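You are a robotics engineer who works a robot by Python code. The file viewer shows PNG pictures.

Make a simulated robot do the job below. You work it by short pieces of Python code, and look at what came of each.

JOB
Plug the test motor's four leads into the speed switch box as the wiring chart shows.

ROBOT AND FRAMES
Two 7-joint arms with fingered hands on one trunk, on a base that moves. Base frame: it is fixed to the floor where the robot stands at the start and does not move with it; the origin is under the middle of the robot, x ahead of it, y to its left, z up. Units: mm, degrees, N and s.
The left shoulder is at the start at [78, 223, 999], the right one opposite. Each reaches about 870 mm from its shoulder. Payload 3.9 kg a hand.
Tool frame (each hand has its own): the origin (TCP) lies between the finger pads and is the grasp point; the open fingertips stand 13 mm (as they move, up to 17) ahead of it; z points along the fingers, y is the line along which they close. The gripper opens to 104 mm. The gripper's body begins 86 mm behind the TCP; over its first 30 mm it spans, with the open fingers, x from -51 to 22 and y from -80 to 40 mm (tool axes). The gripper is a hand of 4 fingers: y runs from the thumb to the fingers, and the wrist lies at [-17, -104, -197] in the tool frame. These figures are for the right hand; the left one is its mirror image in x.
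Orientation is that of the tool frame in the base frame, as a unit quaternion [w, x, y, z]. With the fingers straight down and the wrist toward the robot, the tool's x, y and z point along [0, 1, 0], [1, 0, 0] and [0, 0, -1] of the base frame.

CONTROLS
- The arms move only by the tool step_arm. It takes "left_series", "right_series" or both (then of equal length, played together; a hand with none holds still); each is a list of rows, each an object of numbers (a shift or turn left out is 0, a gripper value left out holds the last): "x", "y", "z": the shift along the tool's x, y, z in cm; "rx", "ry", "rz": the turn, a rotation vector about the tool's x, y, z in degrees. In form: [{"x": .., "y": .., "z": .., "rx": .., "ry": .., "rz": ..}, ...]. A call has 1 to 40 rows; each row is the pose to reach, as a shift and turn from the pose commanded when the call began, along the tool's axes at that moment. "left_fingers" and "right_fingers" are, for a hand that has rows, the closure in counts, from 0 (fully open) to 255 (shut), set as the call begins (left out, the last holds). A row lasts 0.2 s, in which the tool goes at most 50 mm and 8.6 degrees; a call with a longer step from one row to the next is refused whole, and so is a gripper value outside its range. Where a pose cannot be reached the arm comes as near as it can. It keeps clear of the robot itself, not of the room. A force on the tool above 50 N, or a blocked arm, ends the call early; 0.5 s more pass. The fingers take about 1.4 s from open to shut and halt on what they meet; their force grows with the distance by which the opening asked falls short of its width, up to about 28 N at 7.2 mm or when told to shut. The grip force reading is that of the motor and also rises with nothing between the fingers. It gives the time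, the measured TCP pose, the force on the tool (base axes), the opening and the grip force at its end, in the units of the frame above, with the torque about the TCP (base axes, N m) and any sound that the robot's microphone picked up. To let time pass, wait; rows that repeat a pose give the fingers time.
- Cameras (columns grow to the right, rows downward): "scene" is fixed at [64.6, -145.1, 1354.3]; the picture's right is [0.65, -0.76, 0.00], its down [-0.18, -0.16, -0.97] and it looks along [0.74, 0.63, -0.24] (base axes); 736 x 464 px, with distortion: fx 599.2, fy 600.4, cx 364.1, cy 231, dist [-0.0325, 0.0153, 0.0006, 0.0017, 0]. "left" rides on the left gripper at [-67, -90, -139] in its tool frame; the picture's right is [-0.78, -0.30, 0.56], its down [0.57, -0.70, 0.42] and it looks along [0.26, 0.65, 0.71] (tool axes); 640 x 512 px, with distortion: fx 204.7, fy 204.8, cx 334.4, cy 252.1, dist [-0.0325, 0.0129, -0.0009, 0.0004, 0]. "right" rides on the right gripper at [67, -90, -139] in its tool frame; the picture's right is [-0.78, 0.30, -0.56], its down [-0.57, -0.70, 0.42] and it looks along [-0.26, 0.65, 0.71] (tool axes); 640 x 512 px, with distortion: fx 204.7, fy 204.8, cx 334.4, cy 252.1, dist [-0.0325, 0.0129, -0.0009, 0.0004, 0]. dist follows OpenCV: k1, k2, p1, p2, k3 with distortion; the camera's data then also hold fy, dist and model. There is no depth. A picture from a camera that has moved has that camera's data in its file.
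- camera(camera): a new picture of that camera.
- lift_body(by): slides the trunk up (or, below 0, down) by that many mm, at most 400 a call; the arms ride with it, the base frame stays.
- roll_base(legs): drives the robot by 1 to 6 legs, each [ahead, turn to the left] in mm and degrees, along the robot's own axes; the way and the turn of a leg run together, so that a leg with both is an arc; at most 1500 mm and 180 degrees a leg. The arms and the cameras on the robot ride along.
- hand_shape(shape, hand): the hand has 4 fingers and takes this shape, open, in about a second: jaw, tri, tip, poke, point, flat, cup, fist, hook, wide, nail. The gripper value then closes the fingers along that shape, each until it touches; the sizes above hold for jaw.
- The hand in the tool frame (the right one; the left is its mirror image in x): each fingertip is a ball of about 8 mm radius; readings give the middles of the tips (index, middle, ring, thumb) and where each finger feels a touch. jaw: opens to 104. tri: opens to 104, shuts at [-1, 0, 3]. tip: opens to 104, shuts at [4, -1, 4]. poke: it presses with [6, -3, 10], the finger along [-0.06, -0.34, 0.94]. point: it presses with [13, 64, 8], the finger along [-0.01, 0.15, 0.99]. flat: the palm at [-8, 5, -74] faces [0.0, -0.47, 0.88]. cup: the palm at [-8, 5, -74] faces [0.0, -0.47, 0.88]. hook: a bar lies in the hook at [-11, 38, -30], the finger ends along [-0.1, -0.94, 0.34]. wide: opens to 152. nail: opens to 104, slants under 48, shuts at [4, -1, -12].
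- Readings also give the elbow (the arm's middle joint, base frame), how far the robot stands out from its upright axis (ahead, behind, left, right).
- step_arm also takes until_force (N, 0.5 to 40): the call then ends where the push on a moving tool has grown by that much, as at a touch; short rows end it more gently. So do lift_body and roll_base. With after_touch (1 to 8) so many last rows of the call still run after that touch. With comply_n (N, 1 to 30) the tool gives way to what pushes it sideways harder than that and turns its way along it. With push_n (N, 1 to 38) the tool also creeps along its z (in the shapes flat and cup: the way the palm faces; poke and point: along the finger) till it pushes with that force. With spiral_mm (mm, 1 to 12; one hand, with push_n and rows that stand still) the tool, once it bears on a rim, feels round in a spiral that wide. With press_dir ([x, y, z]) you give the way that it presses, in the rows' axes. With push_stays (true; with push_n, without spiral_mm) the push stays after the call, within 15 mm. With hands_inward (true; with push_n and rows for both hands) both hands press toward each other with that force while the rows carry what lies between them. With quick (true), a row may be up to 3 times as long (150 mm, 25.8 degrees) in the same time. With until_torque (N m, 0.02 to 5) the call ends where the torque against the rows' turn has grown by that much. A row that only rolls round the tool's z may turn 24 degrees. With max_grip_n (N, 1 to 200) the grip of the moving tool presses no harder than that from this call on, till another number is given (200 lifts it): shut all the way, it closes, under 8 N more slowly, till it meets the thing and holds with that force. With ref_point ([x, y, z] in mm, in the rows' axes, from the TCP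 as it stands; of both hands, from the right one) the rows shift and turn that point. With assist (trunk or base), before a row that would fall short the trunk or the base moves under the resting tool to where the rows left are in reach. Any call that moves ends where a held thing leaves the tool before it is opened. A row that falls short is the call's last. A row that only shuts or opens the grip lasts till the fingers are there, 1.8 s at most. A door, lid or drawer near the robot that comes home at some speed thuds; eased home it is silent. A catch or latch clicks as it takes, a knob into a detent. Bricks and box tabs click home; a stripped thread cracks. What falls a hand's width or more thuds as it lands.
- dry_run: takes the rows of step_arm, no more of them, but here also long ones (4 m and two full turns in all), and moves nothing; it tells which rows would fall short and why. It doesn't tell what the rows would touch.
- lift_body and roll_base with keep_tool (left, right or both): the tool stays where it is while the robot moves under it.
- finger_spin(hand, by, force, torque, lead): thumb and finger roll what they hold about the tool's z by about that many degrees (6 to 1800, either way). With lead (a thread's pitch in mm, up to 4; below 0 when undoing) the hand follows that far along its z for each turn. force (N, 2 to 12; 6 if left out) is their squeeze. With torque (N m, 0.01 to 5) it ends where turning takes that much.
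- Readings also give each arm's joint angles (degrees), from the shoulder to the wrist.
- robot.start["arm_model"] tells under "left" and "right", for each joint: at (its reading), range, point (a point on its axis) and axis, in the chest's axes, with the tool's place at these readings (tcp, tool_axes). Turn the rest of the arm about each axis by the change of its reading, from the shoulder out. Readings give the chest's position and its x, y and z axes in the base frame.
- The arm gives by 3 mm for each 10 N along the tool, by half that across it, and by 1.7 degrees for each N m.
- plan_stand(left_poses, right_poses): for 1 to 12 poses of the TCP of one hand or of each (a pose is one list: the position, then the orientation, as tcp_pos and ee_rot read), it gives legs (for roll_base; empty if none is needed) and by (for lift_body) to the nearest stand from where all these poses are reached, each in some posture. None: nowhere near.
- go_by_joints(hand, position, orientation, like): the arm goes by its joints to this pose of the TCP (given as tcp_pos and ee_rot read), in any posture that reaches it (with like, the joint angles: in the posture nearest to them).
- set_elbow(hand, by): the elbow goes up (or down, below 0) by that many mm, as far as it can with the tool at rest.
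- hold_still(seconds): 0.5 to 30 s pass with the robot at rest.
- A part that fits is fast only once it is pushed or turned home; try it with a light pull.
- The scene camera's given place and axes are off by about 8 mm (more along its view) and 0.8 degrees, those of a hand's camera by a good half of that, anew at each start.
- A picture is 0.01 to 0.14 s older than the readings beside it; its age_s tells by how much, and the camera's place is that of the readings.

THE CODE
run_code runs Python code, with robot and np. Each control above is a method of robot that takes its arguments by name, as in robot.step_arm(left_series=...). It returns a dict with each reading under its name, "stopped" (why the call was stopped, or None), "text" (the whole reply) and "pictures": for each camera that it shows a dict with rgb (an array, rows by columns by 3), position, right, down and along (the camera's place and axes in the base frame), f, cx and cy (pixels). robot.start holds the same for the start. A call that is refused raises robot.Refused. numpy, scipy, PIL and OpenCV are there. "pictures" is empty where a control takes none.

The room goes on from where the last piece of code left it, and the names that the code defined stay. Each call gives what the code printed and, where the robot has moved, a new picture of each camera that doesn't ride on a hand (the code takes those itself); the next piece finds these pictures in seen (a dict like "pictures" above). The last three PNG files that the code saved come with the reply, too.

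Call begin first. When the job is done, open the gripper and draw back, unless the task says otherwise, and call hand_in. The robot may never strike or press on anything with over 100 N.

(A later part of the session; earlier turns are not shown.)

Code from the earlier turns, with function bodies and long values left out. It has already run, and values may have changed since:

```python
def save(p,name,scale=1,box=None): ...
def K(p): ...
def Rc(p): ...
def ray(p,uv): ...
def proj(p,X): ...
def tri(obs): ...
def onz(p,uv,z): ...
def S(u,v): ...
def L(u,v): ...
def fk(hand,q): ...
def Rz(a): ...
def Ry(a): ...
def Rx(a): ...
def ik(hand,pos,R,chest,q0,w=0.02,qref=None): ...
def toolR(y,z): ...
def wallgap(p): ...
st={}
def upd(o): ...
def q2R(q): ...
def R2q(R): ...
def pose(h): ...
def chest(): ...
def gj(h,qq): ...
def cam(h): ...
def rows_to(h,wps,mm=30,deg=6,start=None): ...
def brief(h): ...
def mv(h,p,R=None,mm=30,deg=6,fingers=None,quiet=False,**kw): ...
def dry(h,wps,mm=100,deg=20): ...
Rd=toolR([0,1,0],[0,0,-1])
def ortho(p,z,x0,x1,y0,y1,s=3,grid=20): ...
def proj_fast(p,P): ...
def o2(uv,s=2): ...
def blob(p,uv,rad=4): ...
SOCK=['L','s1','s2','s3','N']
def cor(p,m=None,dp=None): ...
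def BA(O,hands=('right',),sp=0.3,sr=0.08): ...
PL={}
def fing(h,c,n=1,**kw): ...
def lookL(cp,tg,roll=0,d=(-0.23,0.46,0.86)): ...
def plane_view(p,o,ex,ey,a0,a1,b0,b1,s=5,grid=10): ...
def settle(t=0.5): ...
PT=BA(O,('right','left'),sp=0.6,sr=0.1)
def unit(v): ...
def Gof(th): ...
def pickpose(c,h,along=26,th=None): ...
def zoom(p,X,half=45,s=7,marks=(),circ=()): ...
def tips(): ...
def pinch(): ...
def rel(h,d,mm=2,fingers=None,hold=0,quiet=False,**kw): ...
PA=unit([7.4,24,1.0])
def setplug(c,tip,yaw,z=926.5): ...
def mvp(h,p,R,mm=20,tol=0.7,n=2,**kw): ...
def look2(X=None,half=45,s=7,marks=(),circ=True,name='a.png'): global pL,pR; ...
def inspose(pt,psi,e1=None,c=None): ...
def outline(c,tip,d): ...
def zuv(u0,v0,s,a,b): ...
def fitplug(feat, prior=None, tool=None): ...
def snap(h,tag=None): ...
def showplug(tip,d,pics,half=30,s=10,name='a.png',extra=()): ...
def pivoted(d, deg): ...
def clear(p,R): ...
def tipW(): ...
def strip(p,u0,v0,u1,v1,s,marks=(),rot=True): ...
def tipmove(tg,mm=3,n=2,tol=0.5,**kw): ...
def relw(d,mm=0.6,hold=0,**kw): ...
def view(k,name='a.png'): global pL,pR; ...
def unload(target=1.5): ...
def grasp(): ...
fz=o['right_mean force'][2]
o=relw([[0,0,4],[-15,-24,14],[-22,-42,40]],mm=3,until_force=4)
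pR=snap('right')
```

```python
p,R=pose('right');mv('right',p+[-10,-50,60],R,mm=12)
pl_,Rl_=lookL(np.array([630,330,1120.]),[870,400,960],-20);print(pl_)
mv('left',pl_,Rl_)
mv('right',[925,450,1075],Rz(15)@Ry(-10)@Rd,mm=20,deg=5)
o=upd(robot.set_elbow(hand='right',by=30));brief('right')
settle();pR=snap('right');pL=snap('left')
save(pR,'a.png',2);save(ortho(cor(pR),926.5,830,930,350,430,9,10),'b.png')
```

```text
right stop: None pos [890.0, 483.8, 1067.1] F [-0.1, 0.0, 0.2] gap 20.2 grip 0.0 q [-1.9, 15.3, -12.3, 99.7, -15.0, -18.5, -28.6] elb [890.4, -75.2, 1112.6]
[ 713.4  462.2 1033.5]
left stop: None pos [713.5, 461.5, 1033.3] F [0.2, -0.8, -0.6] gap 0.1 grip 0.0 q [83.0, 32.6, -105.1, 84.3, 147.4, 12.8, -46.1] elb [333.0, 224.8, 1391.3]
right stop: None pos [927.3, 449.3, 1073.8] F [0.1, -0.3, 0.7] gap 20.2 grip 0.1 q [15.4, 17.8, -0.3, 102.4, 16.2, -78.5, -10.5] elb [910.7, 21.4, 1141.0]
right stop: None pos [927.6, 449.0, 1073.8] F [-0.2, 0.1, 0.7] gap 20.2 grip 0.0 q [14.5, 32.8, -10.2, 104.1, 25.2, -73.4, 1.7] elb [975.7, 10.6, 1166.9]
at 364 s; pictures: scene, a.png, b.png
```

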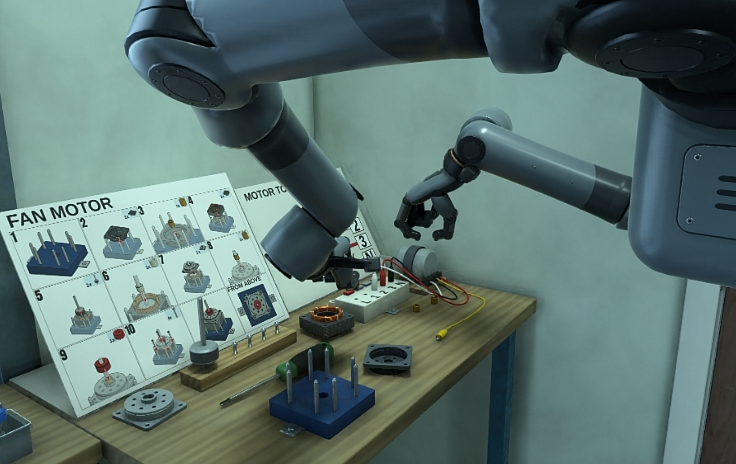

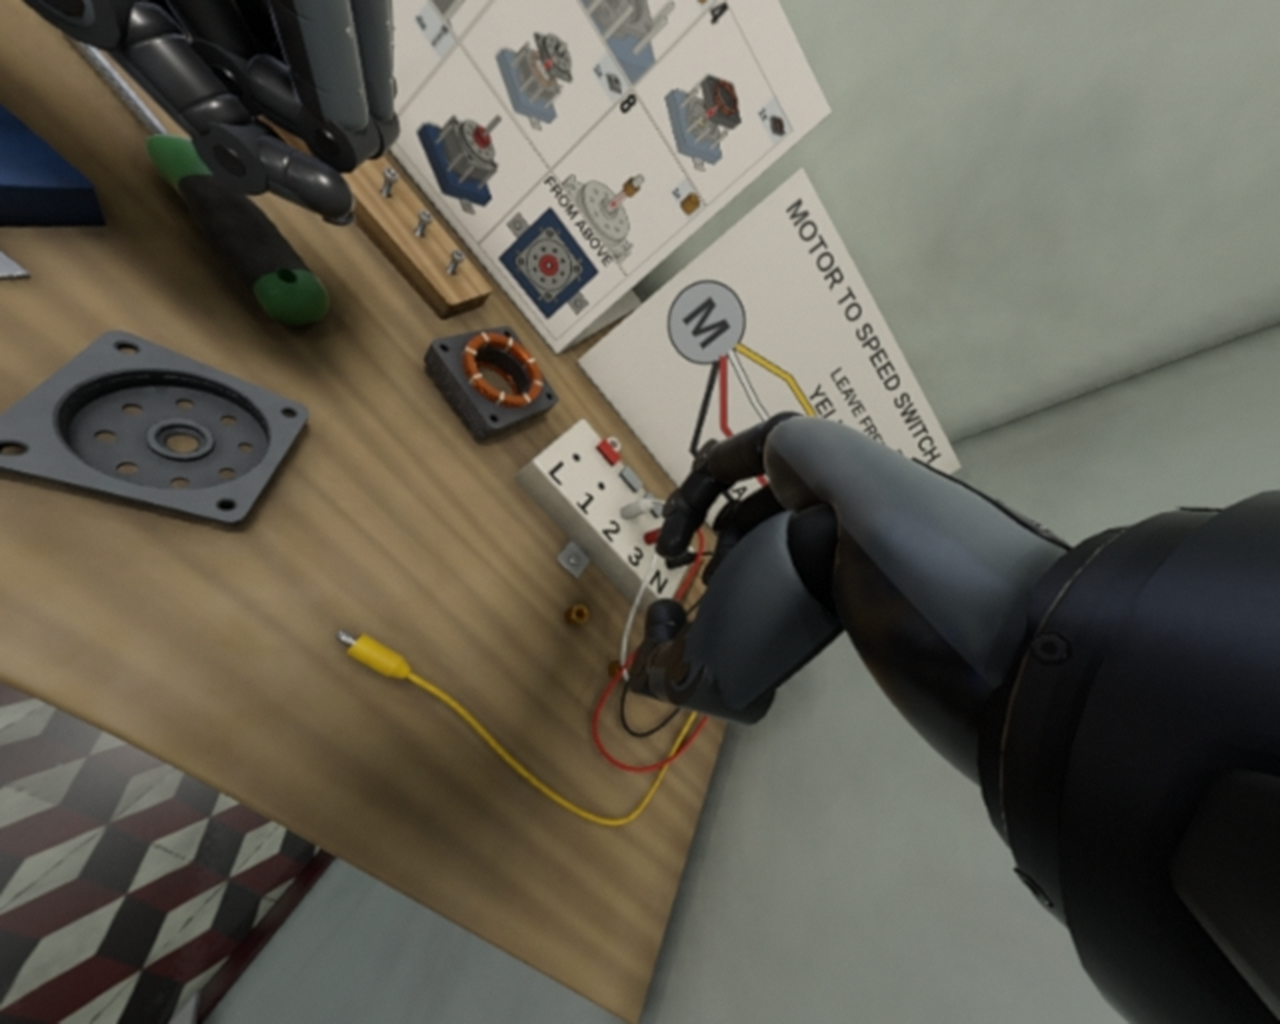

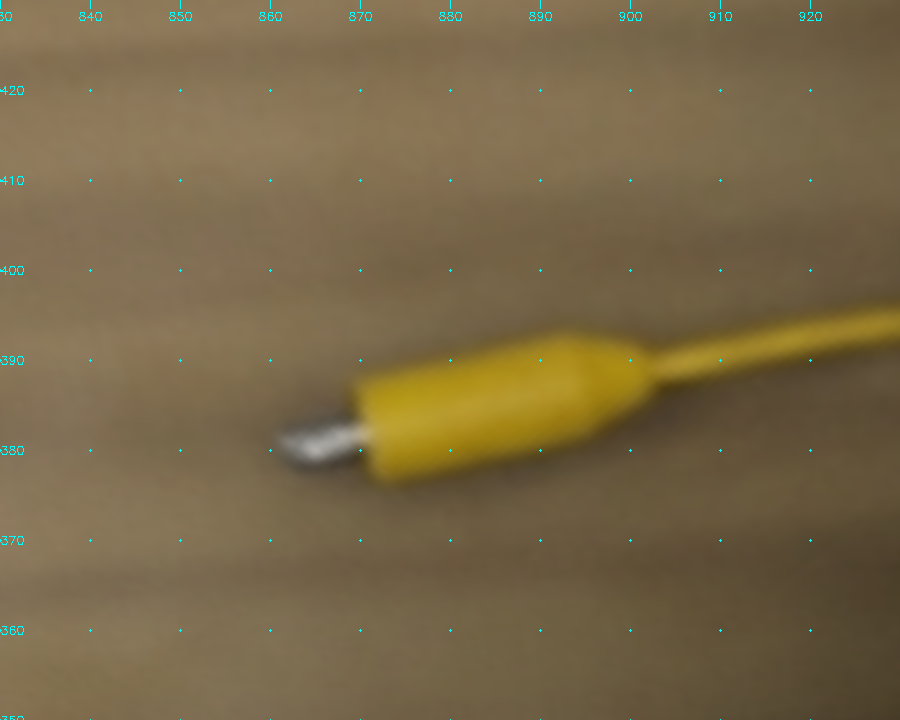

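```python
setplug('yellow',(860,379.7),12.7)
p,R=pickpose('yellow',990,along=27);mv('right',p,R,mm=15,deg=5)
p,R=pickpose('yellow',945,along=27);mvp('right',p,R,mm=8,n=1,tol=1.5)
o=rel('right',[0,-0.5,-20],mm=0.9,until_force=3);print(o.get('right_touch'))
a,b=PL['yellow'];look2(marks=[a,b],half=60,s=6);print(pinch(),a+(b-a)*27/42)
```

```text
right stop: None pos [885.9, 384.1, 977.3] F [0.1, -0.5, -0.2] gap 20.2 grip 0.1 q [0.3, 19.8, -0.8, 103.9, 33.9, -66.9, 15.1] elb [923.8, -59.1, 1124.7]
right stop: None pos [886.4, 387.2, 932.3] F [-0.2, -0.2, -0.2] gap 20.2 grip 0.2 q [0.7, 18.8, -2.2, 96.7, 33.9, -61.0, 12.0] elb [916.9, -55.0, 1121.4]
right stop: stopped in row 23 (right hand): the force on the tool changed by as much as was asked; the commanded pose now lies on the row's line, as far along as the tool got pos [887.1, 385.8, 915.3] F [0.3, -0.3, 0.6] gap 20.3 grip 0.0 q [0.8, 18.5, -2.6, 94.0, 34.2, -58.6, 10.7] elb [914.2, -55.4, 1122.1]
[None, None, None, [-4.6, -12.1, -5.7]]
[887.8 385.9 928.5] [886.3 385.6 926.5]
at 374 s; pictures: scene, a.png
```

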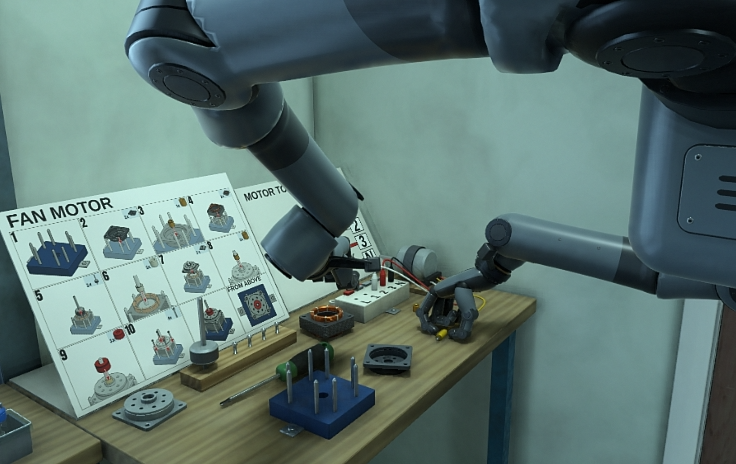

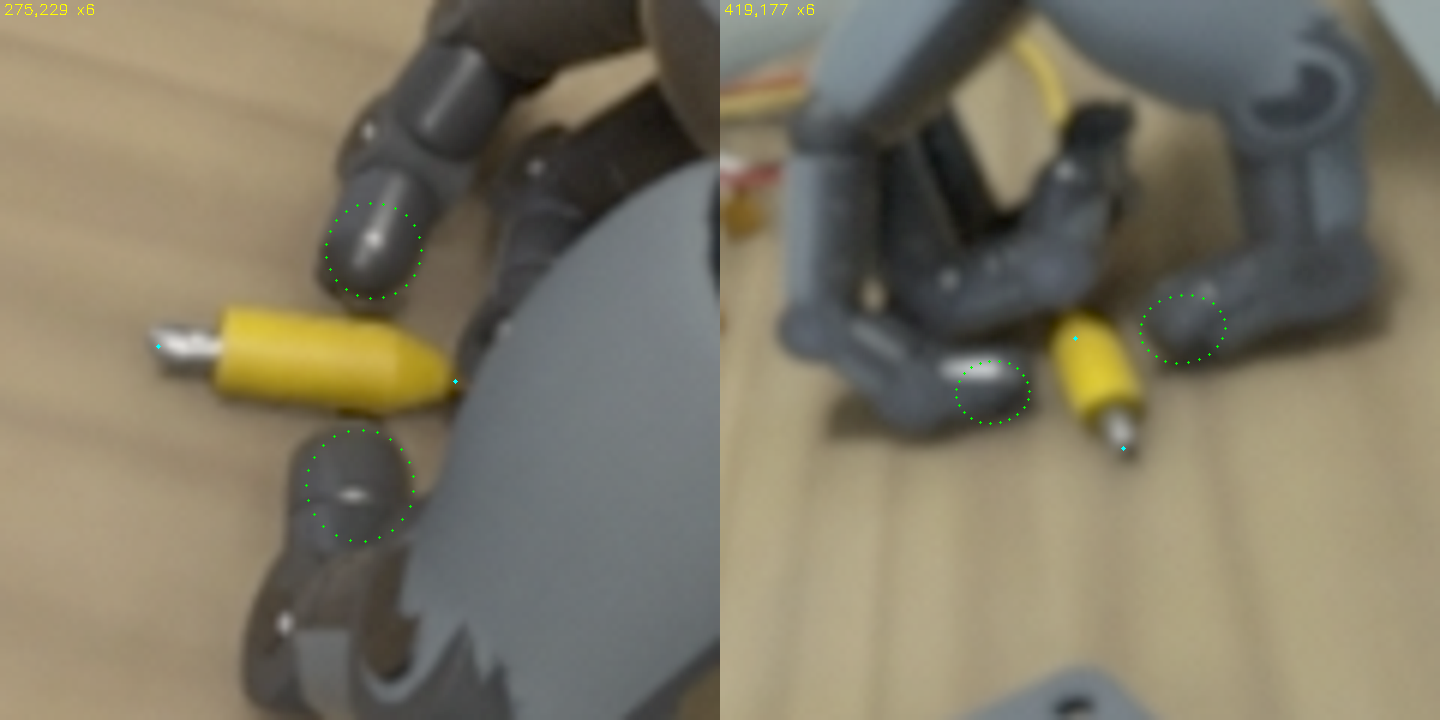

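```python
rel('right',[-1.6,-0.4,0.5],mm=1)
grasp()
o=rel('right',[1,0,12],mm=6,hold=2);print(st['right_fingertips'],o.get('right_touch'))
o=fing('right',255,n=6,max_grip_n=14);brief('right');print(st['right_fingertips'],o.get('right_touch'))
look2(half=45,s=7);brief('right')
```

```text
right stop: None pos [886.3, 386.0, 916.5] F [-0.2, 0.1, 0.4] gap 19.7 grip 0.0 q [0.7, 18.4, -2.8, 94.3, 33.9, -58.7, 10.9] elb [916.0, -57.2, 1120.1]
right stop: None pos [886.3, 386.0, 916.3] F [-0.3, 0.4, 3.2] gap 20.1 grip 0.1 q [0.7, 18.4, -2.8, 94.1, 34.0, -58.7, 10.9] elb [916.5, -54.6, 1124.0]
[None, None, None, [-3.6, -12.0, -5.0]]
right stop: None pos [884.5, 384.9, 915.2] F [0.5, -0.3, 2.9] gap 6.7 grip 4.9 q [0.7, 18.3, -2.8, 94.1, 33.9, -58.6, 10.9] elb [914.1, -57.4, 1118.5]
[[8.1, 7.8, -11.9], [-11.3, -2.7, -55.2], [-29.9, -4.9, -61.4], [0.0, -14.3, -13.8]] [[5.3, 3.1, -10.7], None, None, [0.1, -8.2, -9.1]]
right stop: None pos [886.6, 384.4, 925.1] F [-0.1, -1.5, -0.6] gap 6.0 grip 2.6 q [0.5, 18.8, -2.4, 95.9, 34.0, -60.1, 11.6] elb [917.8, -56.5, 1124.8]
[[8.1, 7.8, -11.9], [-10.2, -3.0, -51.6], [-30.1, -5.7, -60.2], [0.0, -14.4, -14.2]] [[5.3, 2.2, -9.8], None, None, [1.3, -8.0, -11.0]]
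right stop: None pos [885.6, 385.2, 926.2] F [-0.4, -0.5, -0.9] gap 4.6 grip 6.0 q [0.5, 18.7, -2.4, 96.0, 34.0, -60.2, 11.7] elb [917.8, -56.5, 1124.8]
[[8.2, 6.2, -12.4], [-11.2, -3.6, -56.5], [-30.5, -4.0, -63.9], [-0.4, -13.7, -12.7]] [[5.0, 2.6, -9.7], None, None, [2.8, -8.2, -9.9]]
right stop: None pos [885.7, 385.2, 926.2] F [1.0, -0.3, -0.1] gap 4.6 grip 6.3 q [0.5, 18.7, -2.4, 96.0, 34.0, -60.2, 11.7] elb [917.8, -56.5, 1124.8]
at 381 s; pictures: scene, a.png
```

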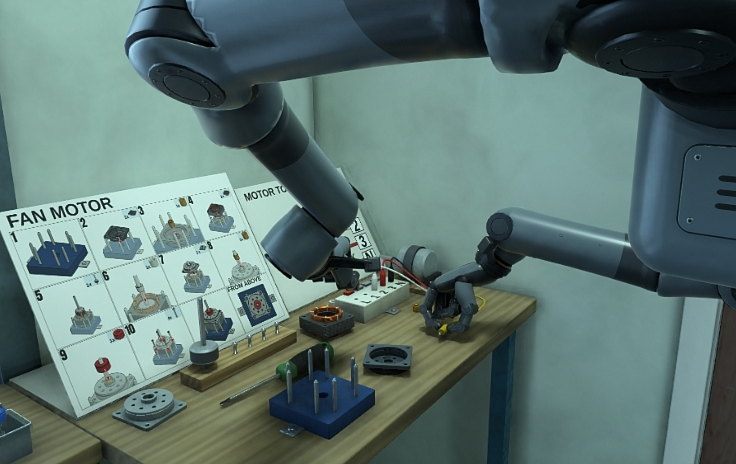

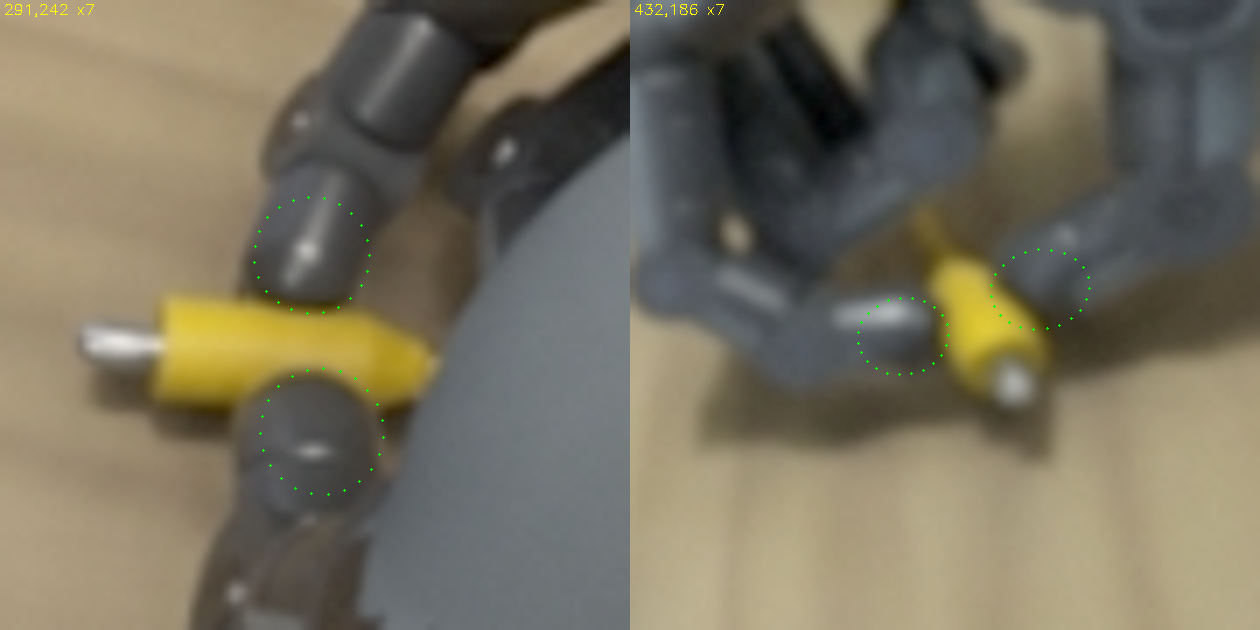

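```python
rel('right',[15,10,75],mm=8)
pl_,Rl_=lookL(np.array([660,400,1110.]),[900,450,1055],-20);print(pl_)
mv('left',pl_,Rl_)
p,R=inspose([900,450,1075],65)
mv('right',p,R,mm=10,deg=4)
look2(half=45,circ=False);brief('right')
save(pR,'c.png',2)
```

```text
right stop: None pos [900.0, 395.1, 1001.3] F [-0.9, 0.4, 0.0] gap 4.6 grip 6.5 q [3.0, 22.3, 0.8, 103.9, 36.4, -70.1, 15.7] elb [937.3, -45.4, 1132.9]
[ 775.5  529.8 1068.7]
left stop: None pos [773.2, 530.0, 1067.4] F [0.1, -0.5, -0.5] gap 0.1 grip 0.0 q [49.7, 9.0, -38.2, 51.9, 118.9, -26.8, -73.7] elb [392.5, 168.2, 1229.6]
right stop: None pos [907.7, 462.3, 1074.5] F [-0.2, 0.1, -0.4] gap 4.5 grip 6.4 q [-6.9, 29.7, -14.9, 102.0, -9.3, -4.8, -26.4] elb [961.0, -99.6, 1143.8]
right stop: None pos [907.7, 462.1, 1074.2] F [0.4, -0.3, -0.3] gap 4.5 grip 6.2 q [-6.9, 29.7, -14.9, 101.9, -9.3, -4.8, -26.4] elb [961.0, -99.6, 1143.8]
at 391 s; pictures: scene, a.png, c.png
```

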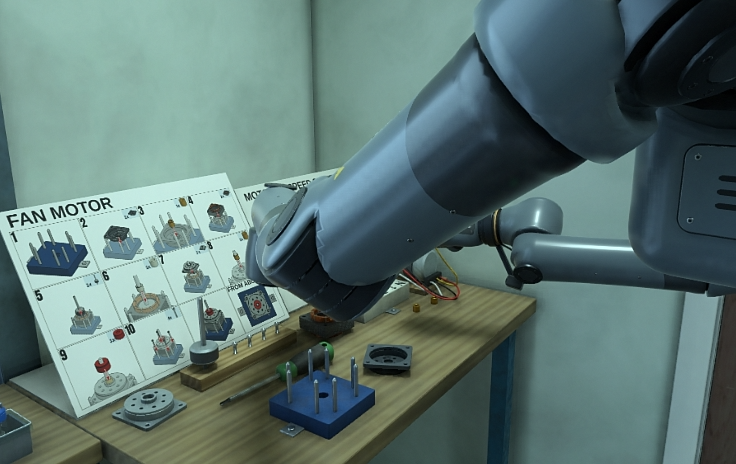

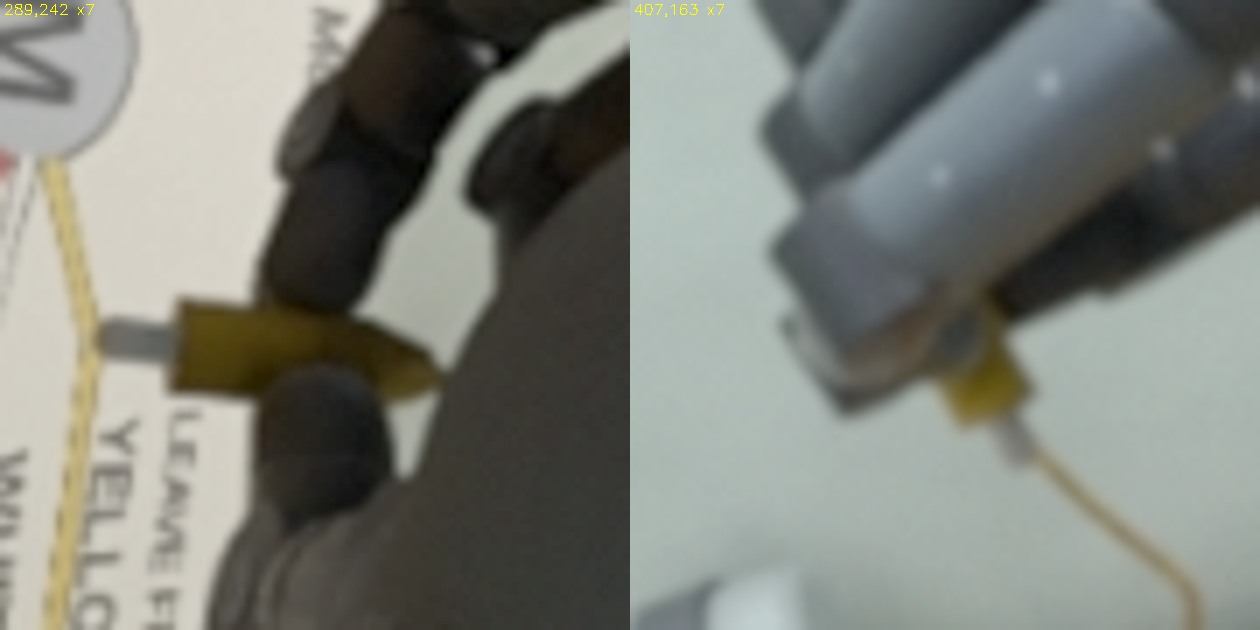

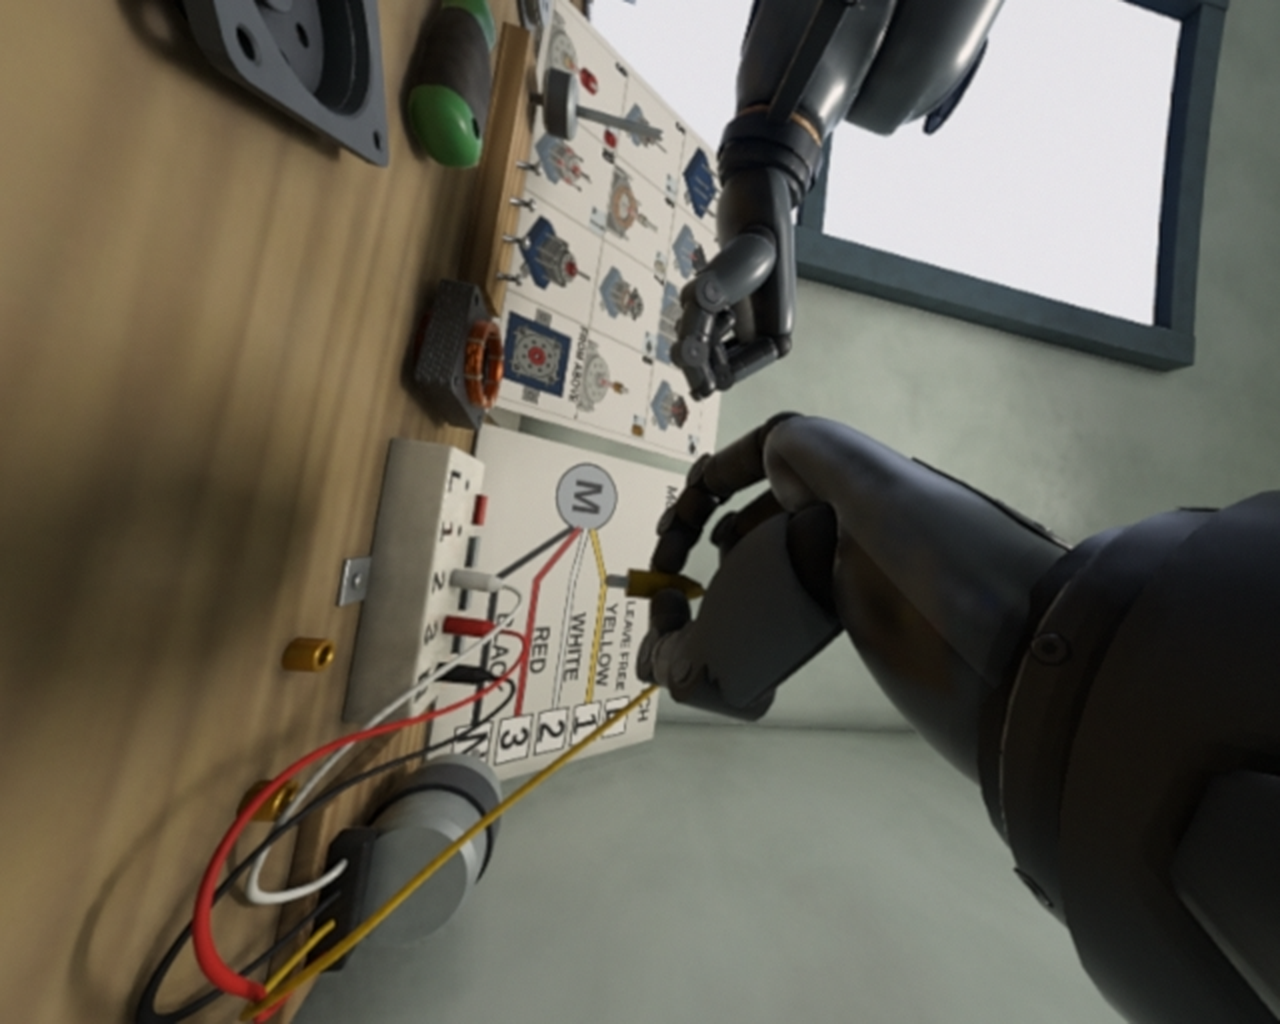

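```python
feat=[(pR,2.5,zuv(289,242,7,117,339),0.6),(pR,10,zuv(289,242,7,175,345),0.4),(pR,None,zuv(289,242,7,235,351),0.3),(pR,None,zuv(289,242,7,435,376),0.5),
(pL,2.5,zuv(407,163,7,1018-630,450),0.4),(pL,10,zuv(407,163,7,998-630,411),0.4),(pL,None,zuv(407,163,7,976-630,370),0.5)]
tipT,dT=fitplug(feat,(np.array([3.6,-2.4,-9.7]),1.2))
showplug(tipT,dT,[pR,pL],name='c.png')
e1=unit(pivoted(dT,8.5)+0.03*PA)
p,R=inspose(PT['s1']+[0.8,-1,22],60,e1,tipT);print(np.round(R@dT,2).tolist());lean=R@dT
clear(*inspose(PT['s1']+[0,0,-12],60,e1,tipT))
pl_,Rl_=lookL(np.array([645,410,1085.]),PT['s1']+[0,0,10],-15);print(pl_)
mv('left',pl_,Rl_)
mv('right',p+[-3,-20,45],R,mm=8,deg=3)
mv('right',p,R,mm=6)
settle();pR=snap('right');pL=snap('left');print(tipW(),st['right_fingertips'])
mk=[PT[k]+[0,0,dz] for k in SOCK for dz in(-3,3)]
save(strip(pR,250,200,345,410,7,mk+[tipW()]),'a.png')
showplug(tipT,dT,[pL],half=35,s=11,extra=[PT[k] for k in SOCK],name='b.png')
```

```text
tip [ 25.4 -12.7  -1.1] d [0.889, -0.316, 0.331] dev [-1.6 -2.6] station of pinch 26.1 res [ 0.9  0.2  3.1  0.6 -0.5  0.6  1.2  3.2  0.2  1.5  0.4  0.7  1.9 -0.1 -0.1 -0.1]
[-0.05, -0.14, -0.99]
{'cam': [869.0, 395.0, 957.0], 'thumbIP': [911.0, 540.0, 968.0], 'thumbMP': [894.0, 509.0, 982.0], 'indexDIP': [852.0, 578.0, 979.0], 'wrist': [899.0, 368.0, 1048.0]}
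[ 703.1  569.5 1029.3]
left stop: None pos [702.0, 568.3, 1029.8] F [0.5, 0.0, -0.2] gap 0.1 grip 0.1 q [65.1, 24.4, -82.6, 62.7, 132.8, 12.8, -50.5] elb [343.7, 208.9, 1297.8]
right stop: None pos [889.3, 556.9, 1048.4] F [0.7, 0.2, 1.6] gap 4.5 grip 6.4 q [11.6, 20.8, -16.2, 81.8, -8.8, -10.7, -26.7] elb [916.1, 1.4, 1134.5]
right stop: None pos [890.8, 575.4, 1003.6] F [-0.5, 0.2, -0.2] gap 4.5 grip 6.3 q [16.0, 16.4, -14.2, 68.6, -9.4, -3.4, -29.4] elb [895.8, 24.5, 1136.4]
[888.1 561.  979.3] [[8.2, 6.2, -12.4], [-11.2, -3.6, -56.5], [-30.5, -4.0, -63.9], [-0.4, -13.7, -12.7]]
at 398 s; pictures: scene, c.png, a.png, b.png
```

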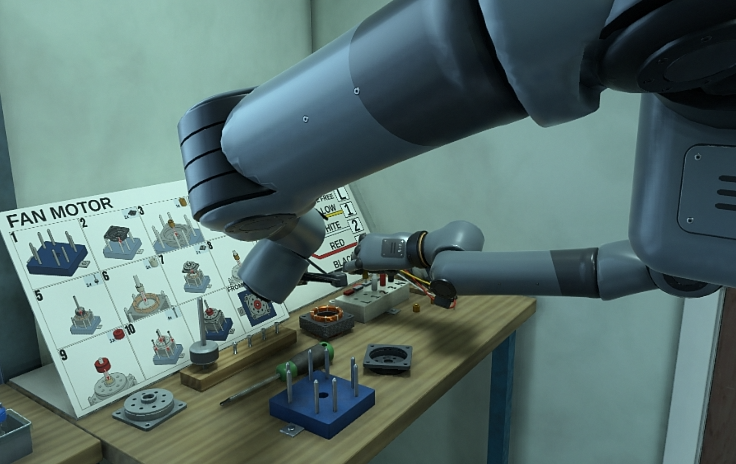

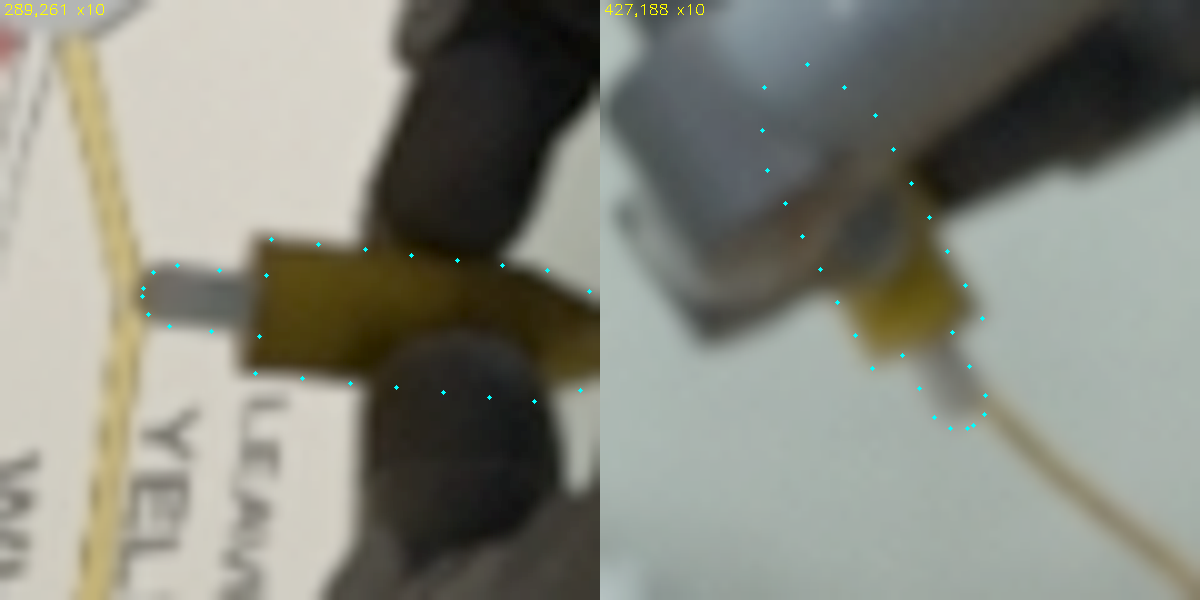

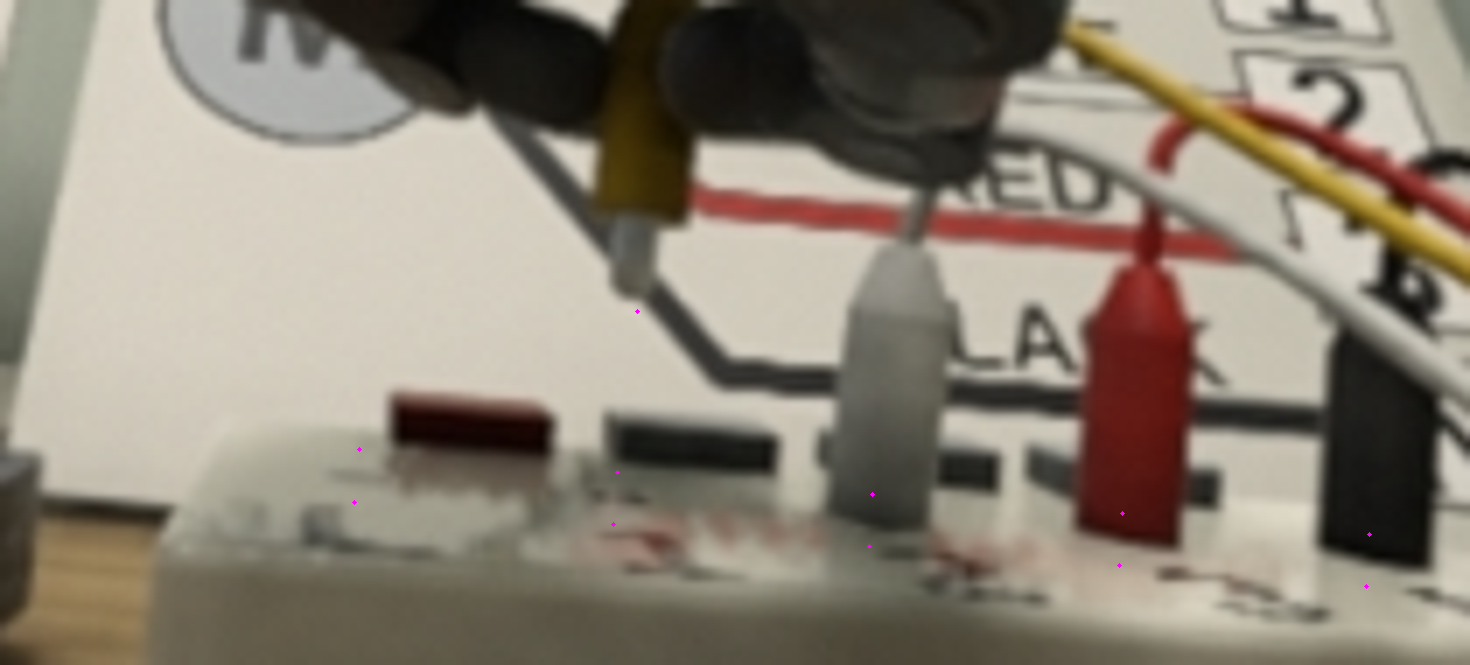

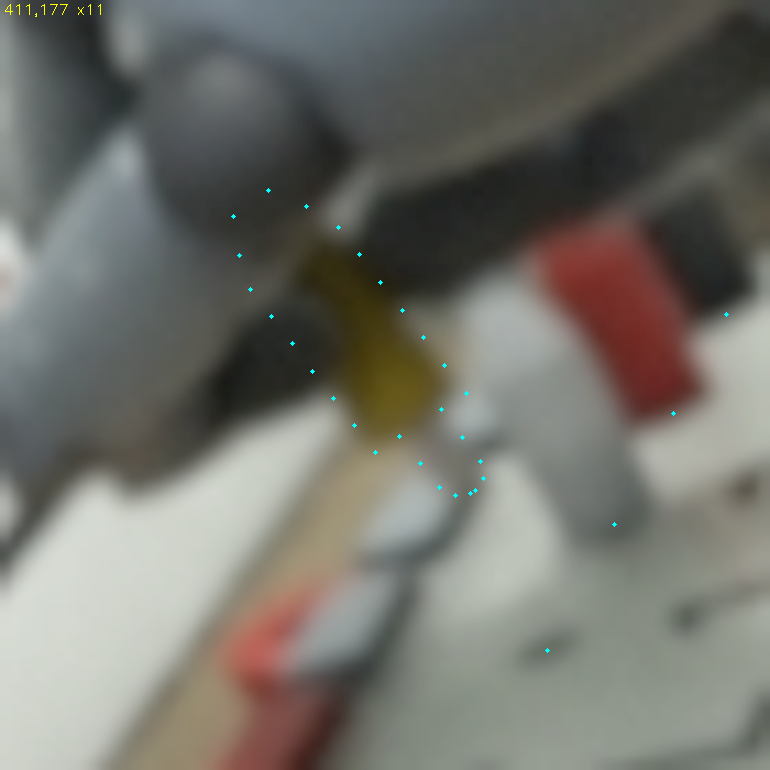

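```python
o=relw([[1.0,1.8,-18.5]],mm=3,until_force=2.5)
settle();view('s1');print(tipW())
```

```text
right stop: None pos [891.0, 576.4, 984.2] F [0.0, -0.2, 0.3] gap 4.5 grip 6.8 q [17.0, 14.3, -12.7, 63.9, -9.9, -0.1, -31.1] elb [884.7, 27.9, 1136.8]
tip [888.2 561.8 960. ] ['right_touch: [[4.9, 1.8, -9.8], -, -, [3.0, -8.5, -10.5]]']
[888.  561.8 960.2]
at 400 s; pictures: scene, a.png
```

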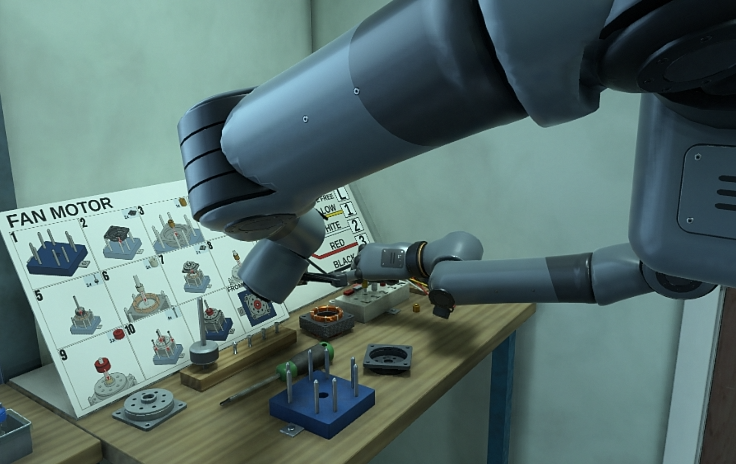

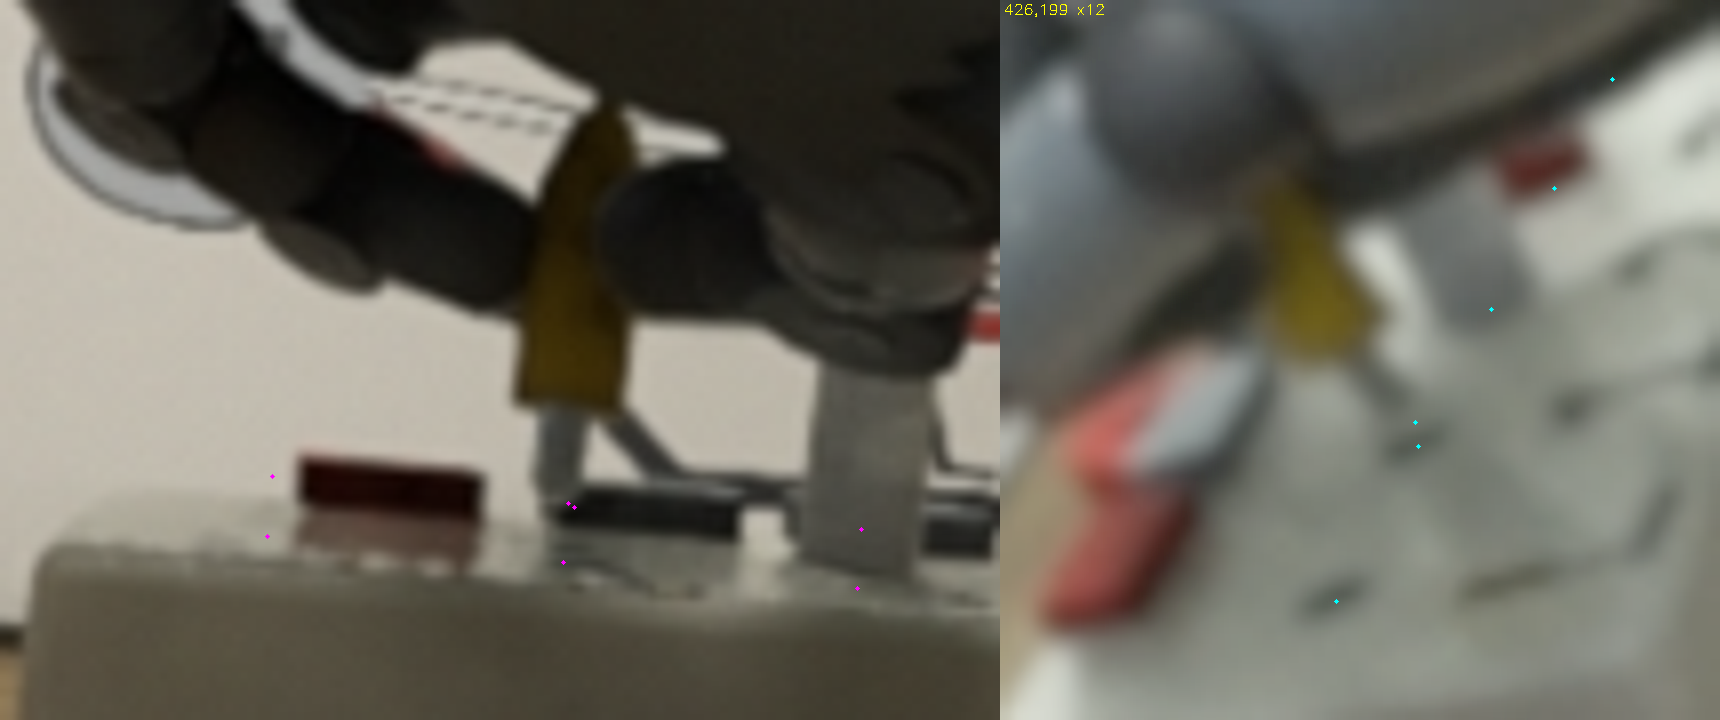

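```python
o=relw([[1.3,1.2,-0.5],[1.3,1.2,-10]],mm=0.6,until_force=2.5)
view('s1')
```

```text
right stop: stopped in row 18 (right hand): the force on the tool changed by as much as was asked; the commanded pose now lies on the row's line, as far along as the tool got pos [892.0, 578.1, 979.9] F [-0.2, 0.4, -0.8] gap 3.5 grip 11.2 q [17.6, 13.8, -12.3, 62.0, -9.8, 1.1, -31.6] elb [880.3, 33.7, 1135.3]
tip [889.1 563.5 955.8] ['right_touch: [[5.2, 2.6, -8.2], -, -, [2.4, -8.5, -8.4]]']
at 404 s; pictures: scene, a.png
```

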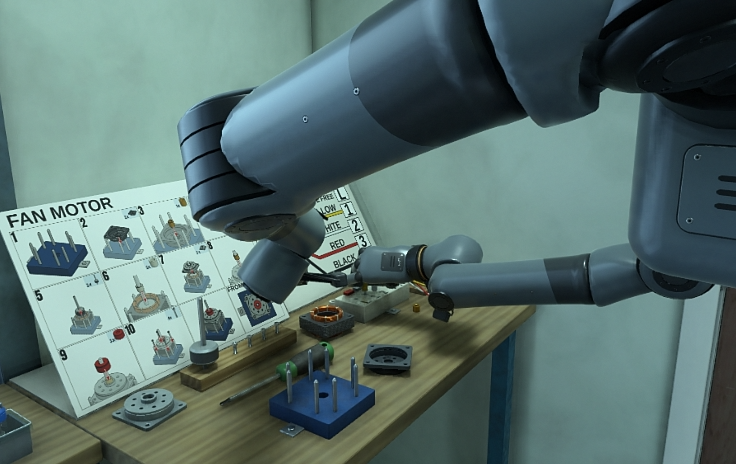

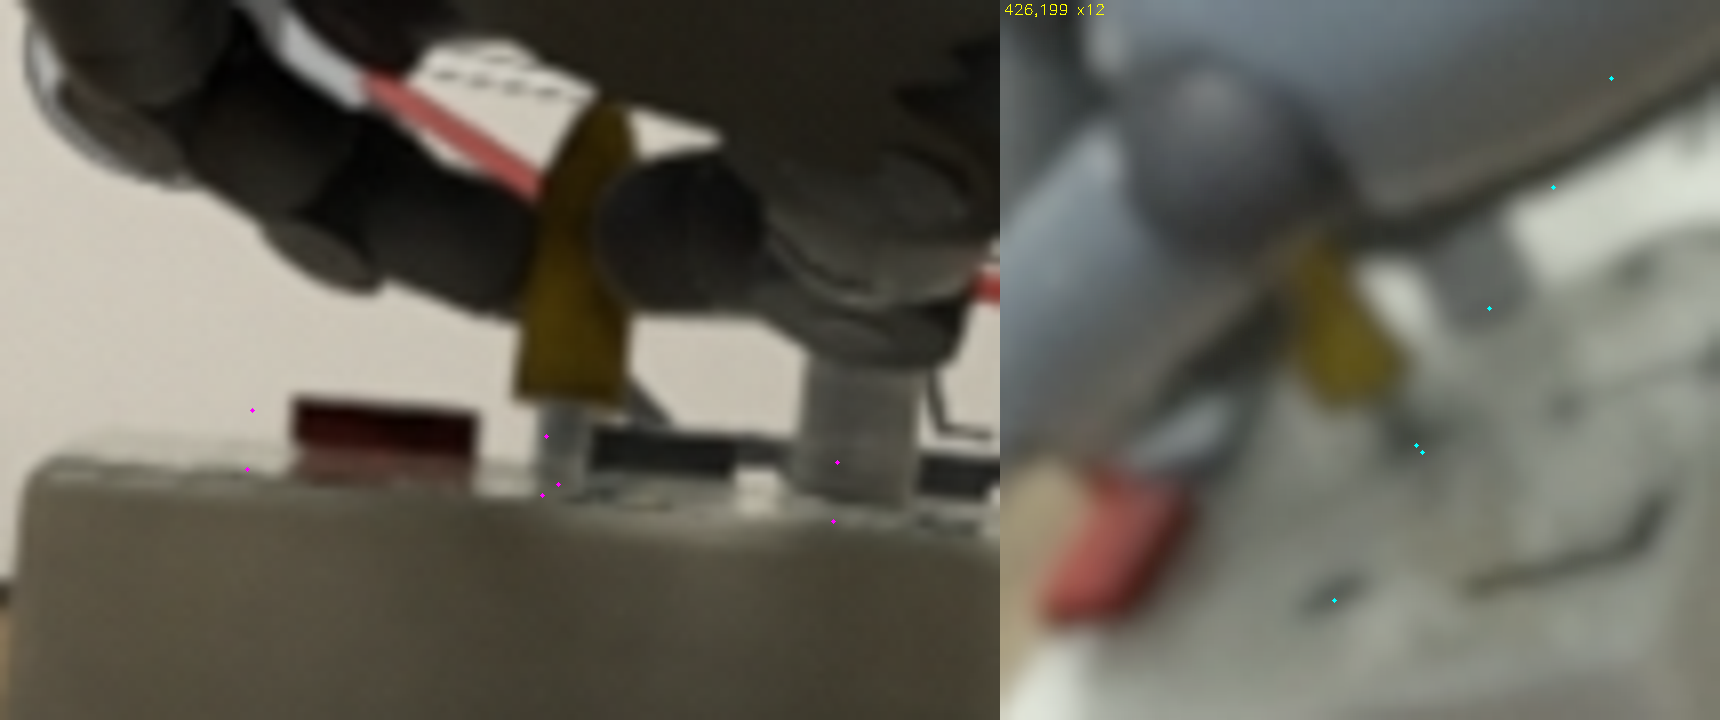

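```python
o=relw([[-0.3,-0.6,-2.5],[-1.3,-3.4,-4.5]],mm=0.6,hold=2,until_force=8)
o=relw([[0,0,-7]],mm=0.6,until_force=9,max_grip_n=20)
o=settle();print(o['right_mean force'],o['right_wrist_torque'],o.get('right_touch'))
view('s1')
```

```text
right stop: None pos [889.6, 575.9, 977.1] F [1.3, 2.1, 4.1] gap 3.3 grip 13.9 q [17.3, 13.1, -11.7, 61.7, -10.2, 1.7, -32.2] elb [880.0, 32.7, 1134.5]
tip [886.8 561.4 952.9] ['right_mean force: [0.32, 2.15, 4.97]', 'right_touch: [[4.3, 2.7, -8.2], -, -, [1.7, -7.0, -8.6]]']
right stop: None pos [891.4, 576.3, 974.2] F [2.1, 1.9, 9.8] gap 1.9 grip 19.4 q [17.5, 12.8, -11.4, 60.8, -10.3, 2.7, -32.7] elb [876.2, 30.1, 1138.0]
tip [888.7 561.9 949.9] ['right_touch: [[4.8, 2.9, -8.4], -, -, [1.6, -7.2, -8.7]]']
[0.54, 2.05, 9.61] [-0.06, 0.02, -0.01] [[5.5, 2.8, -8.5], None, None, [1.9, -6.9, -7.7]]
at 410 s; pictures: scene, a.png
```

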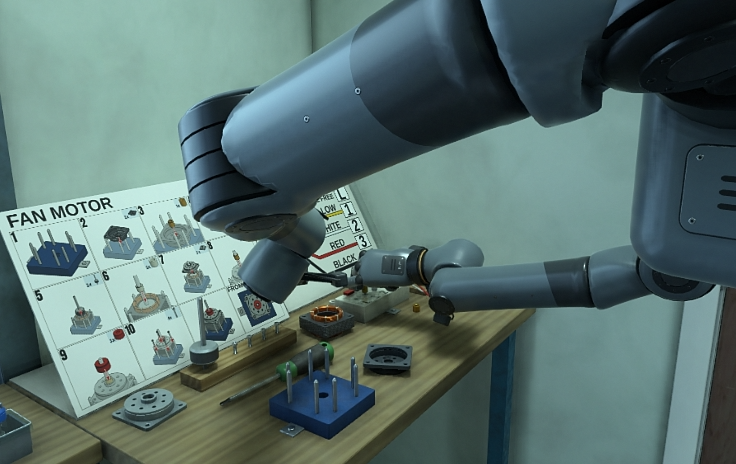

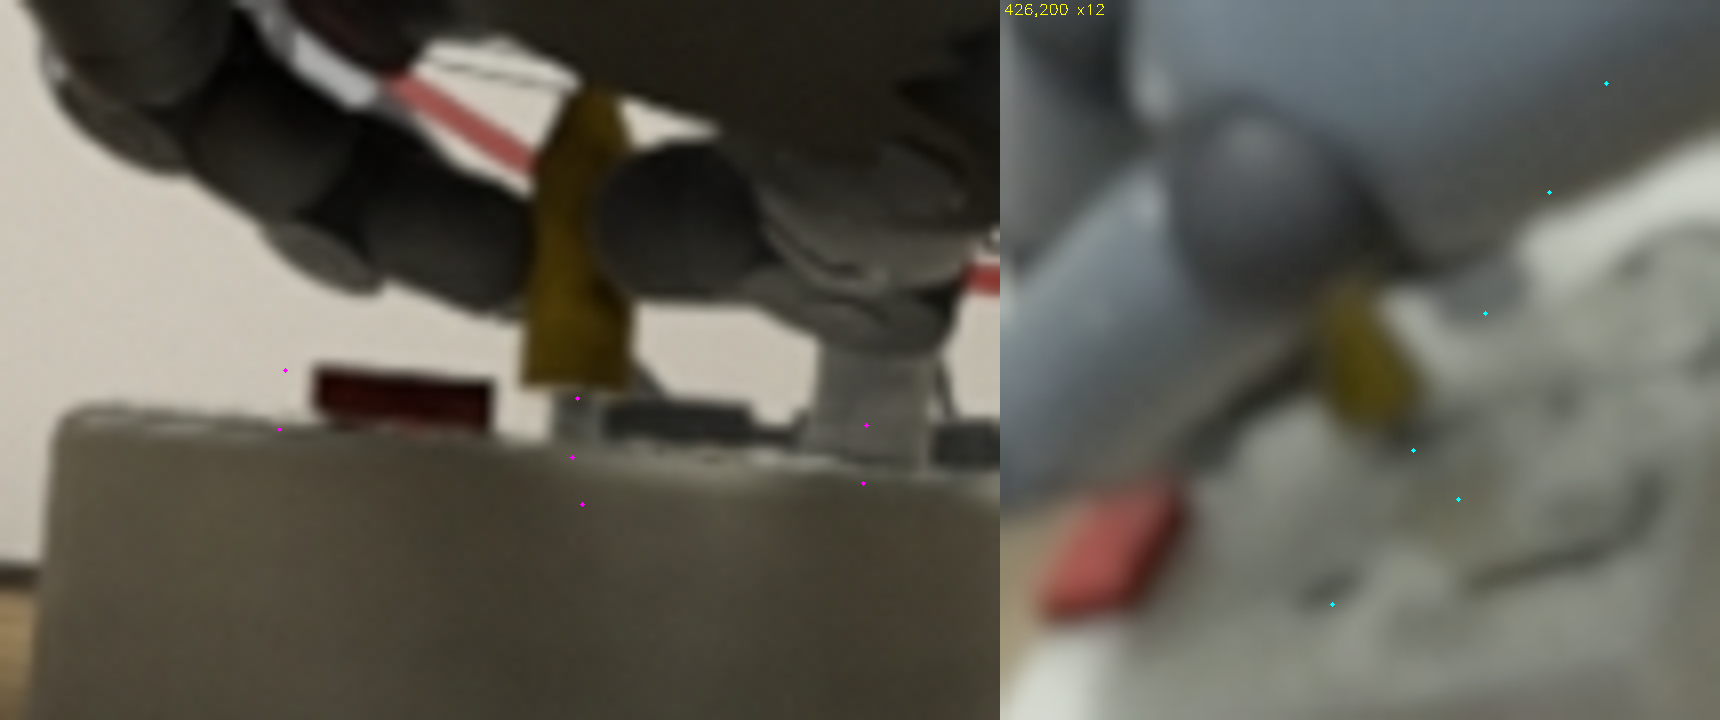

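```python
o=relw([[0,0.3,-6]],mm=0.5,until_force=8)
o=settle();print(o['right_mean force'],o['right_wrist_torque'],o.get('right_touch'))
if o['right_mean force'][2]<13.5:
    o=relw([[0,0,-3.5]],mm=0.4,until_force=6)
    o=settle();print(o['right_mean force'],o['right_wrist_torque'],o.get('right_touch'))
view('s1')
```

```text
right stop: None pos [891.3, 574.7, 969.3] F [1.3, 0.1, 12.6] gap 2.5 grip 20.3 q [17.9, 12.3, -11.0, 59.4, -10.3, 3.7, -33.3] elb [876.3, 33.6, 1135.6]
tip [888.6 560.4 944.9] ['right_touch: [[5.7, 3.3, -7.6], -, -, [1.9, -6.9, -8.4]]']
[1.88, 0.45, 12.42] [-0.07, 0.02, 0.01] [[6.1, 2.9, -7.1], None, None, [1.9, -6.9, -7.3]]
right stop: None pos [891.3, 575.0, 969.0] F [3.3, -0.1, 17.8] gap 2.7 grip 20.1 q [18.2, 12.1, -10.8, 58.7, -10.3, 4.3, -33.5] elb [875.1, 34.9, 1135.7]
tip [888.6 560.7 944.6] ['right_touch: [[6.3, 3.0, -9.0], -, -, [1.5, -7.9, -7.6]]']
[2.72, -0.12, 17.01] [-0.11, 0.0, 0.05] [[5.8, 3.0, -8.1], None, None, [2.0, -7.8, -8.3]]
at 416 s; pictures: scene, a.png
```

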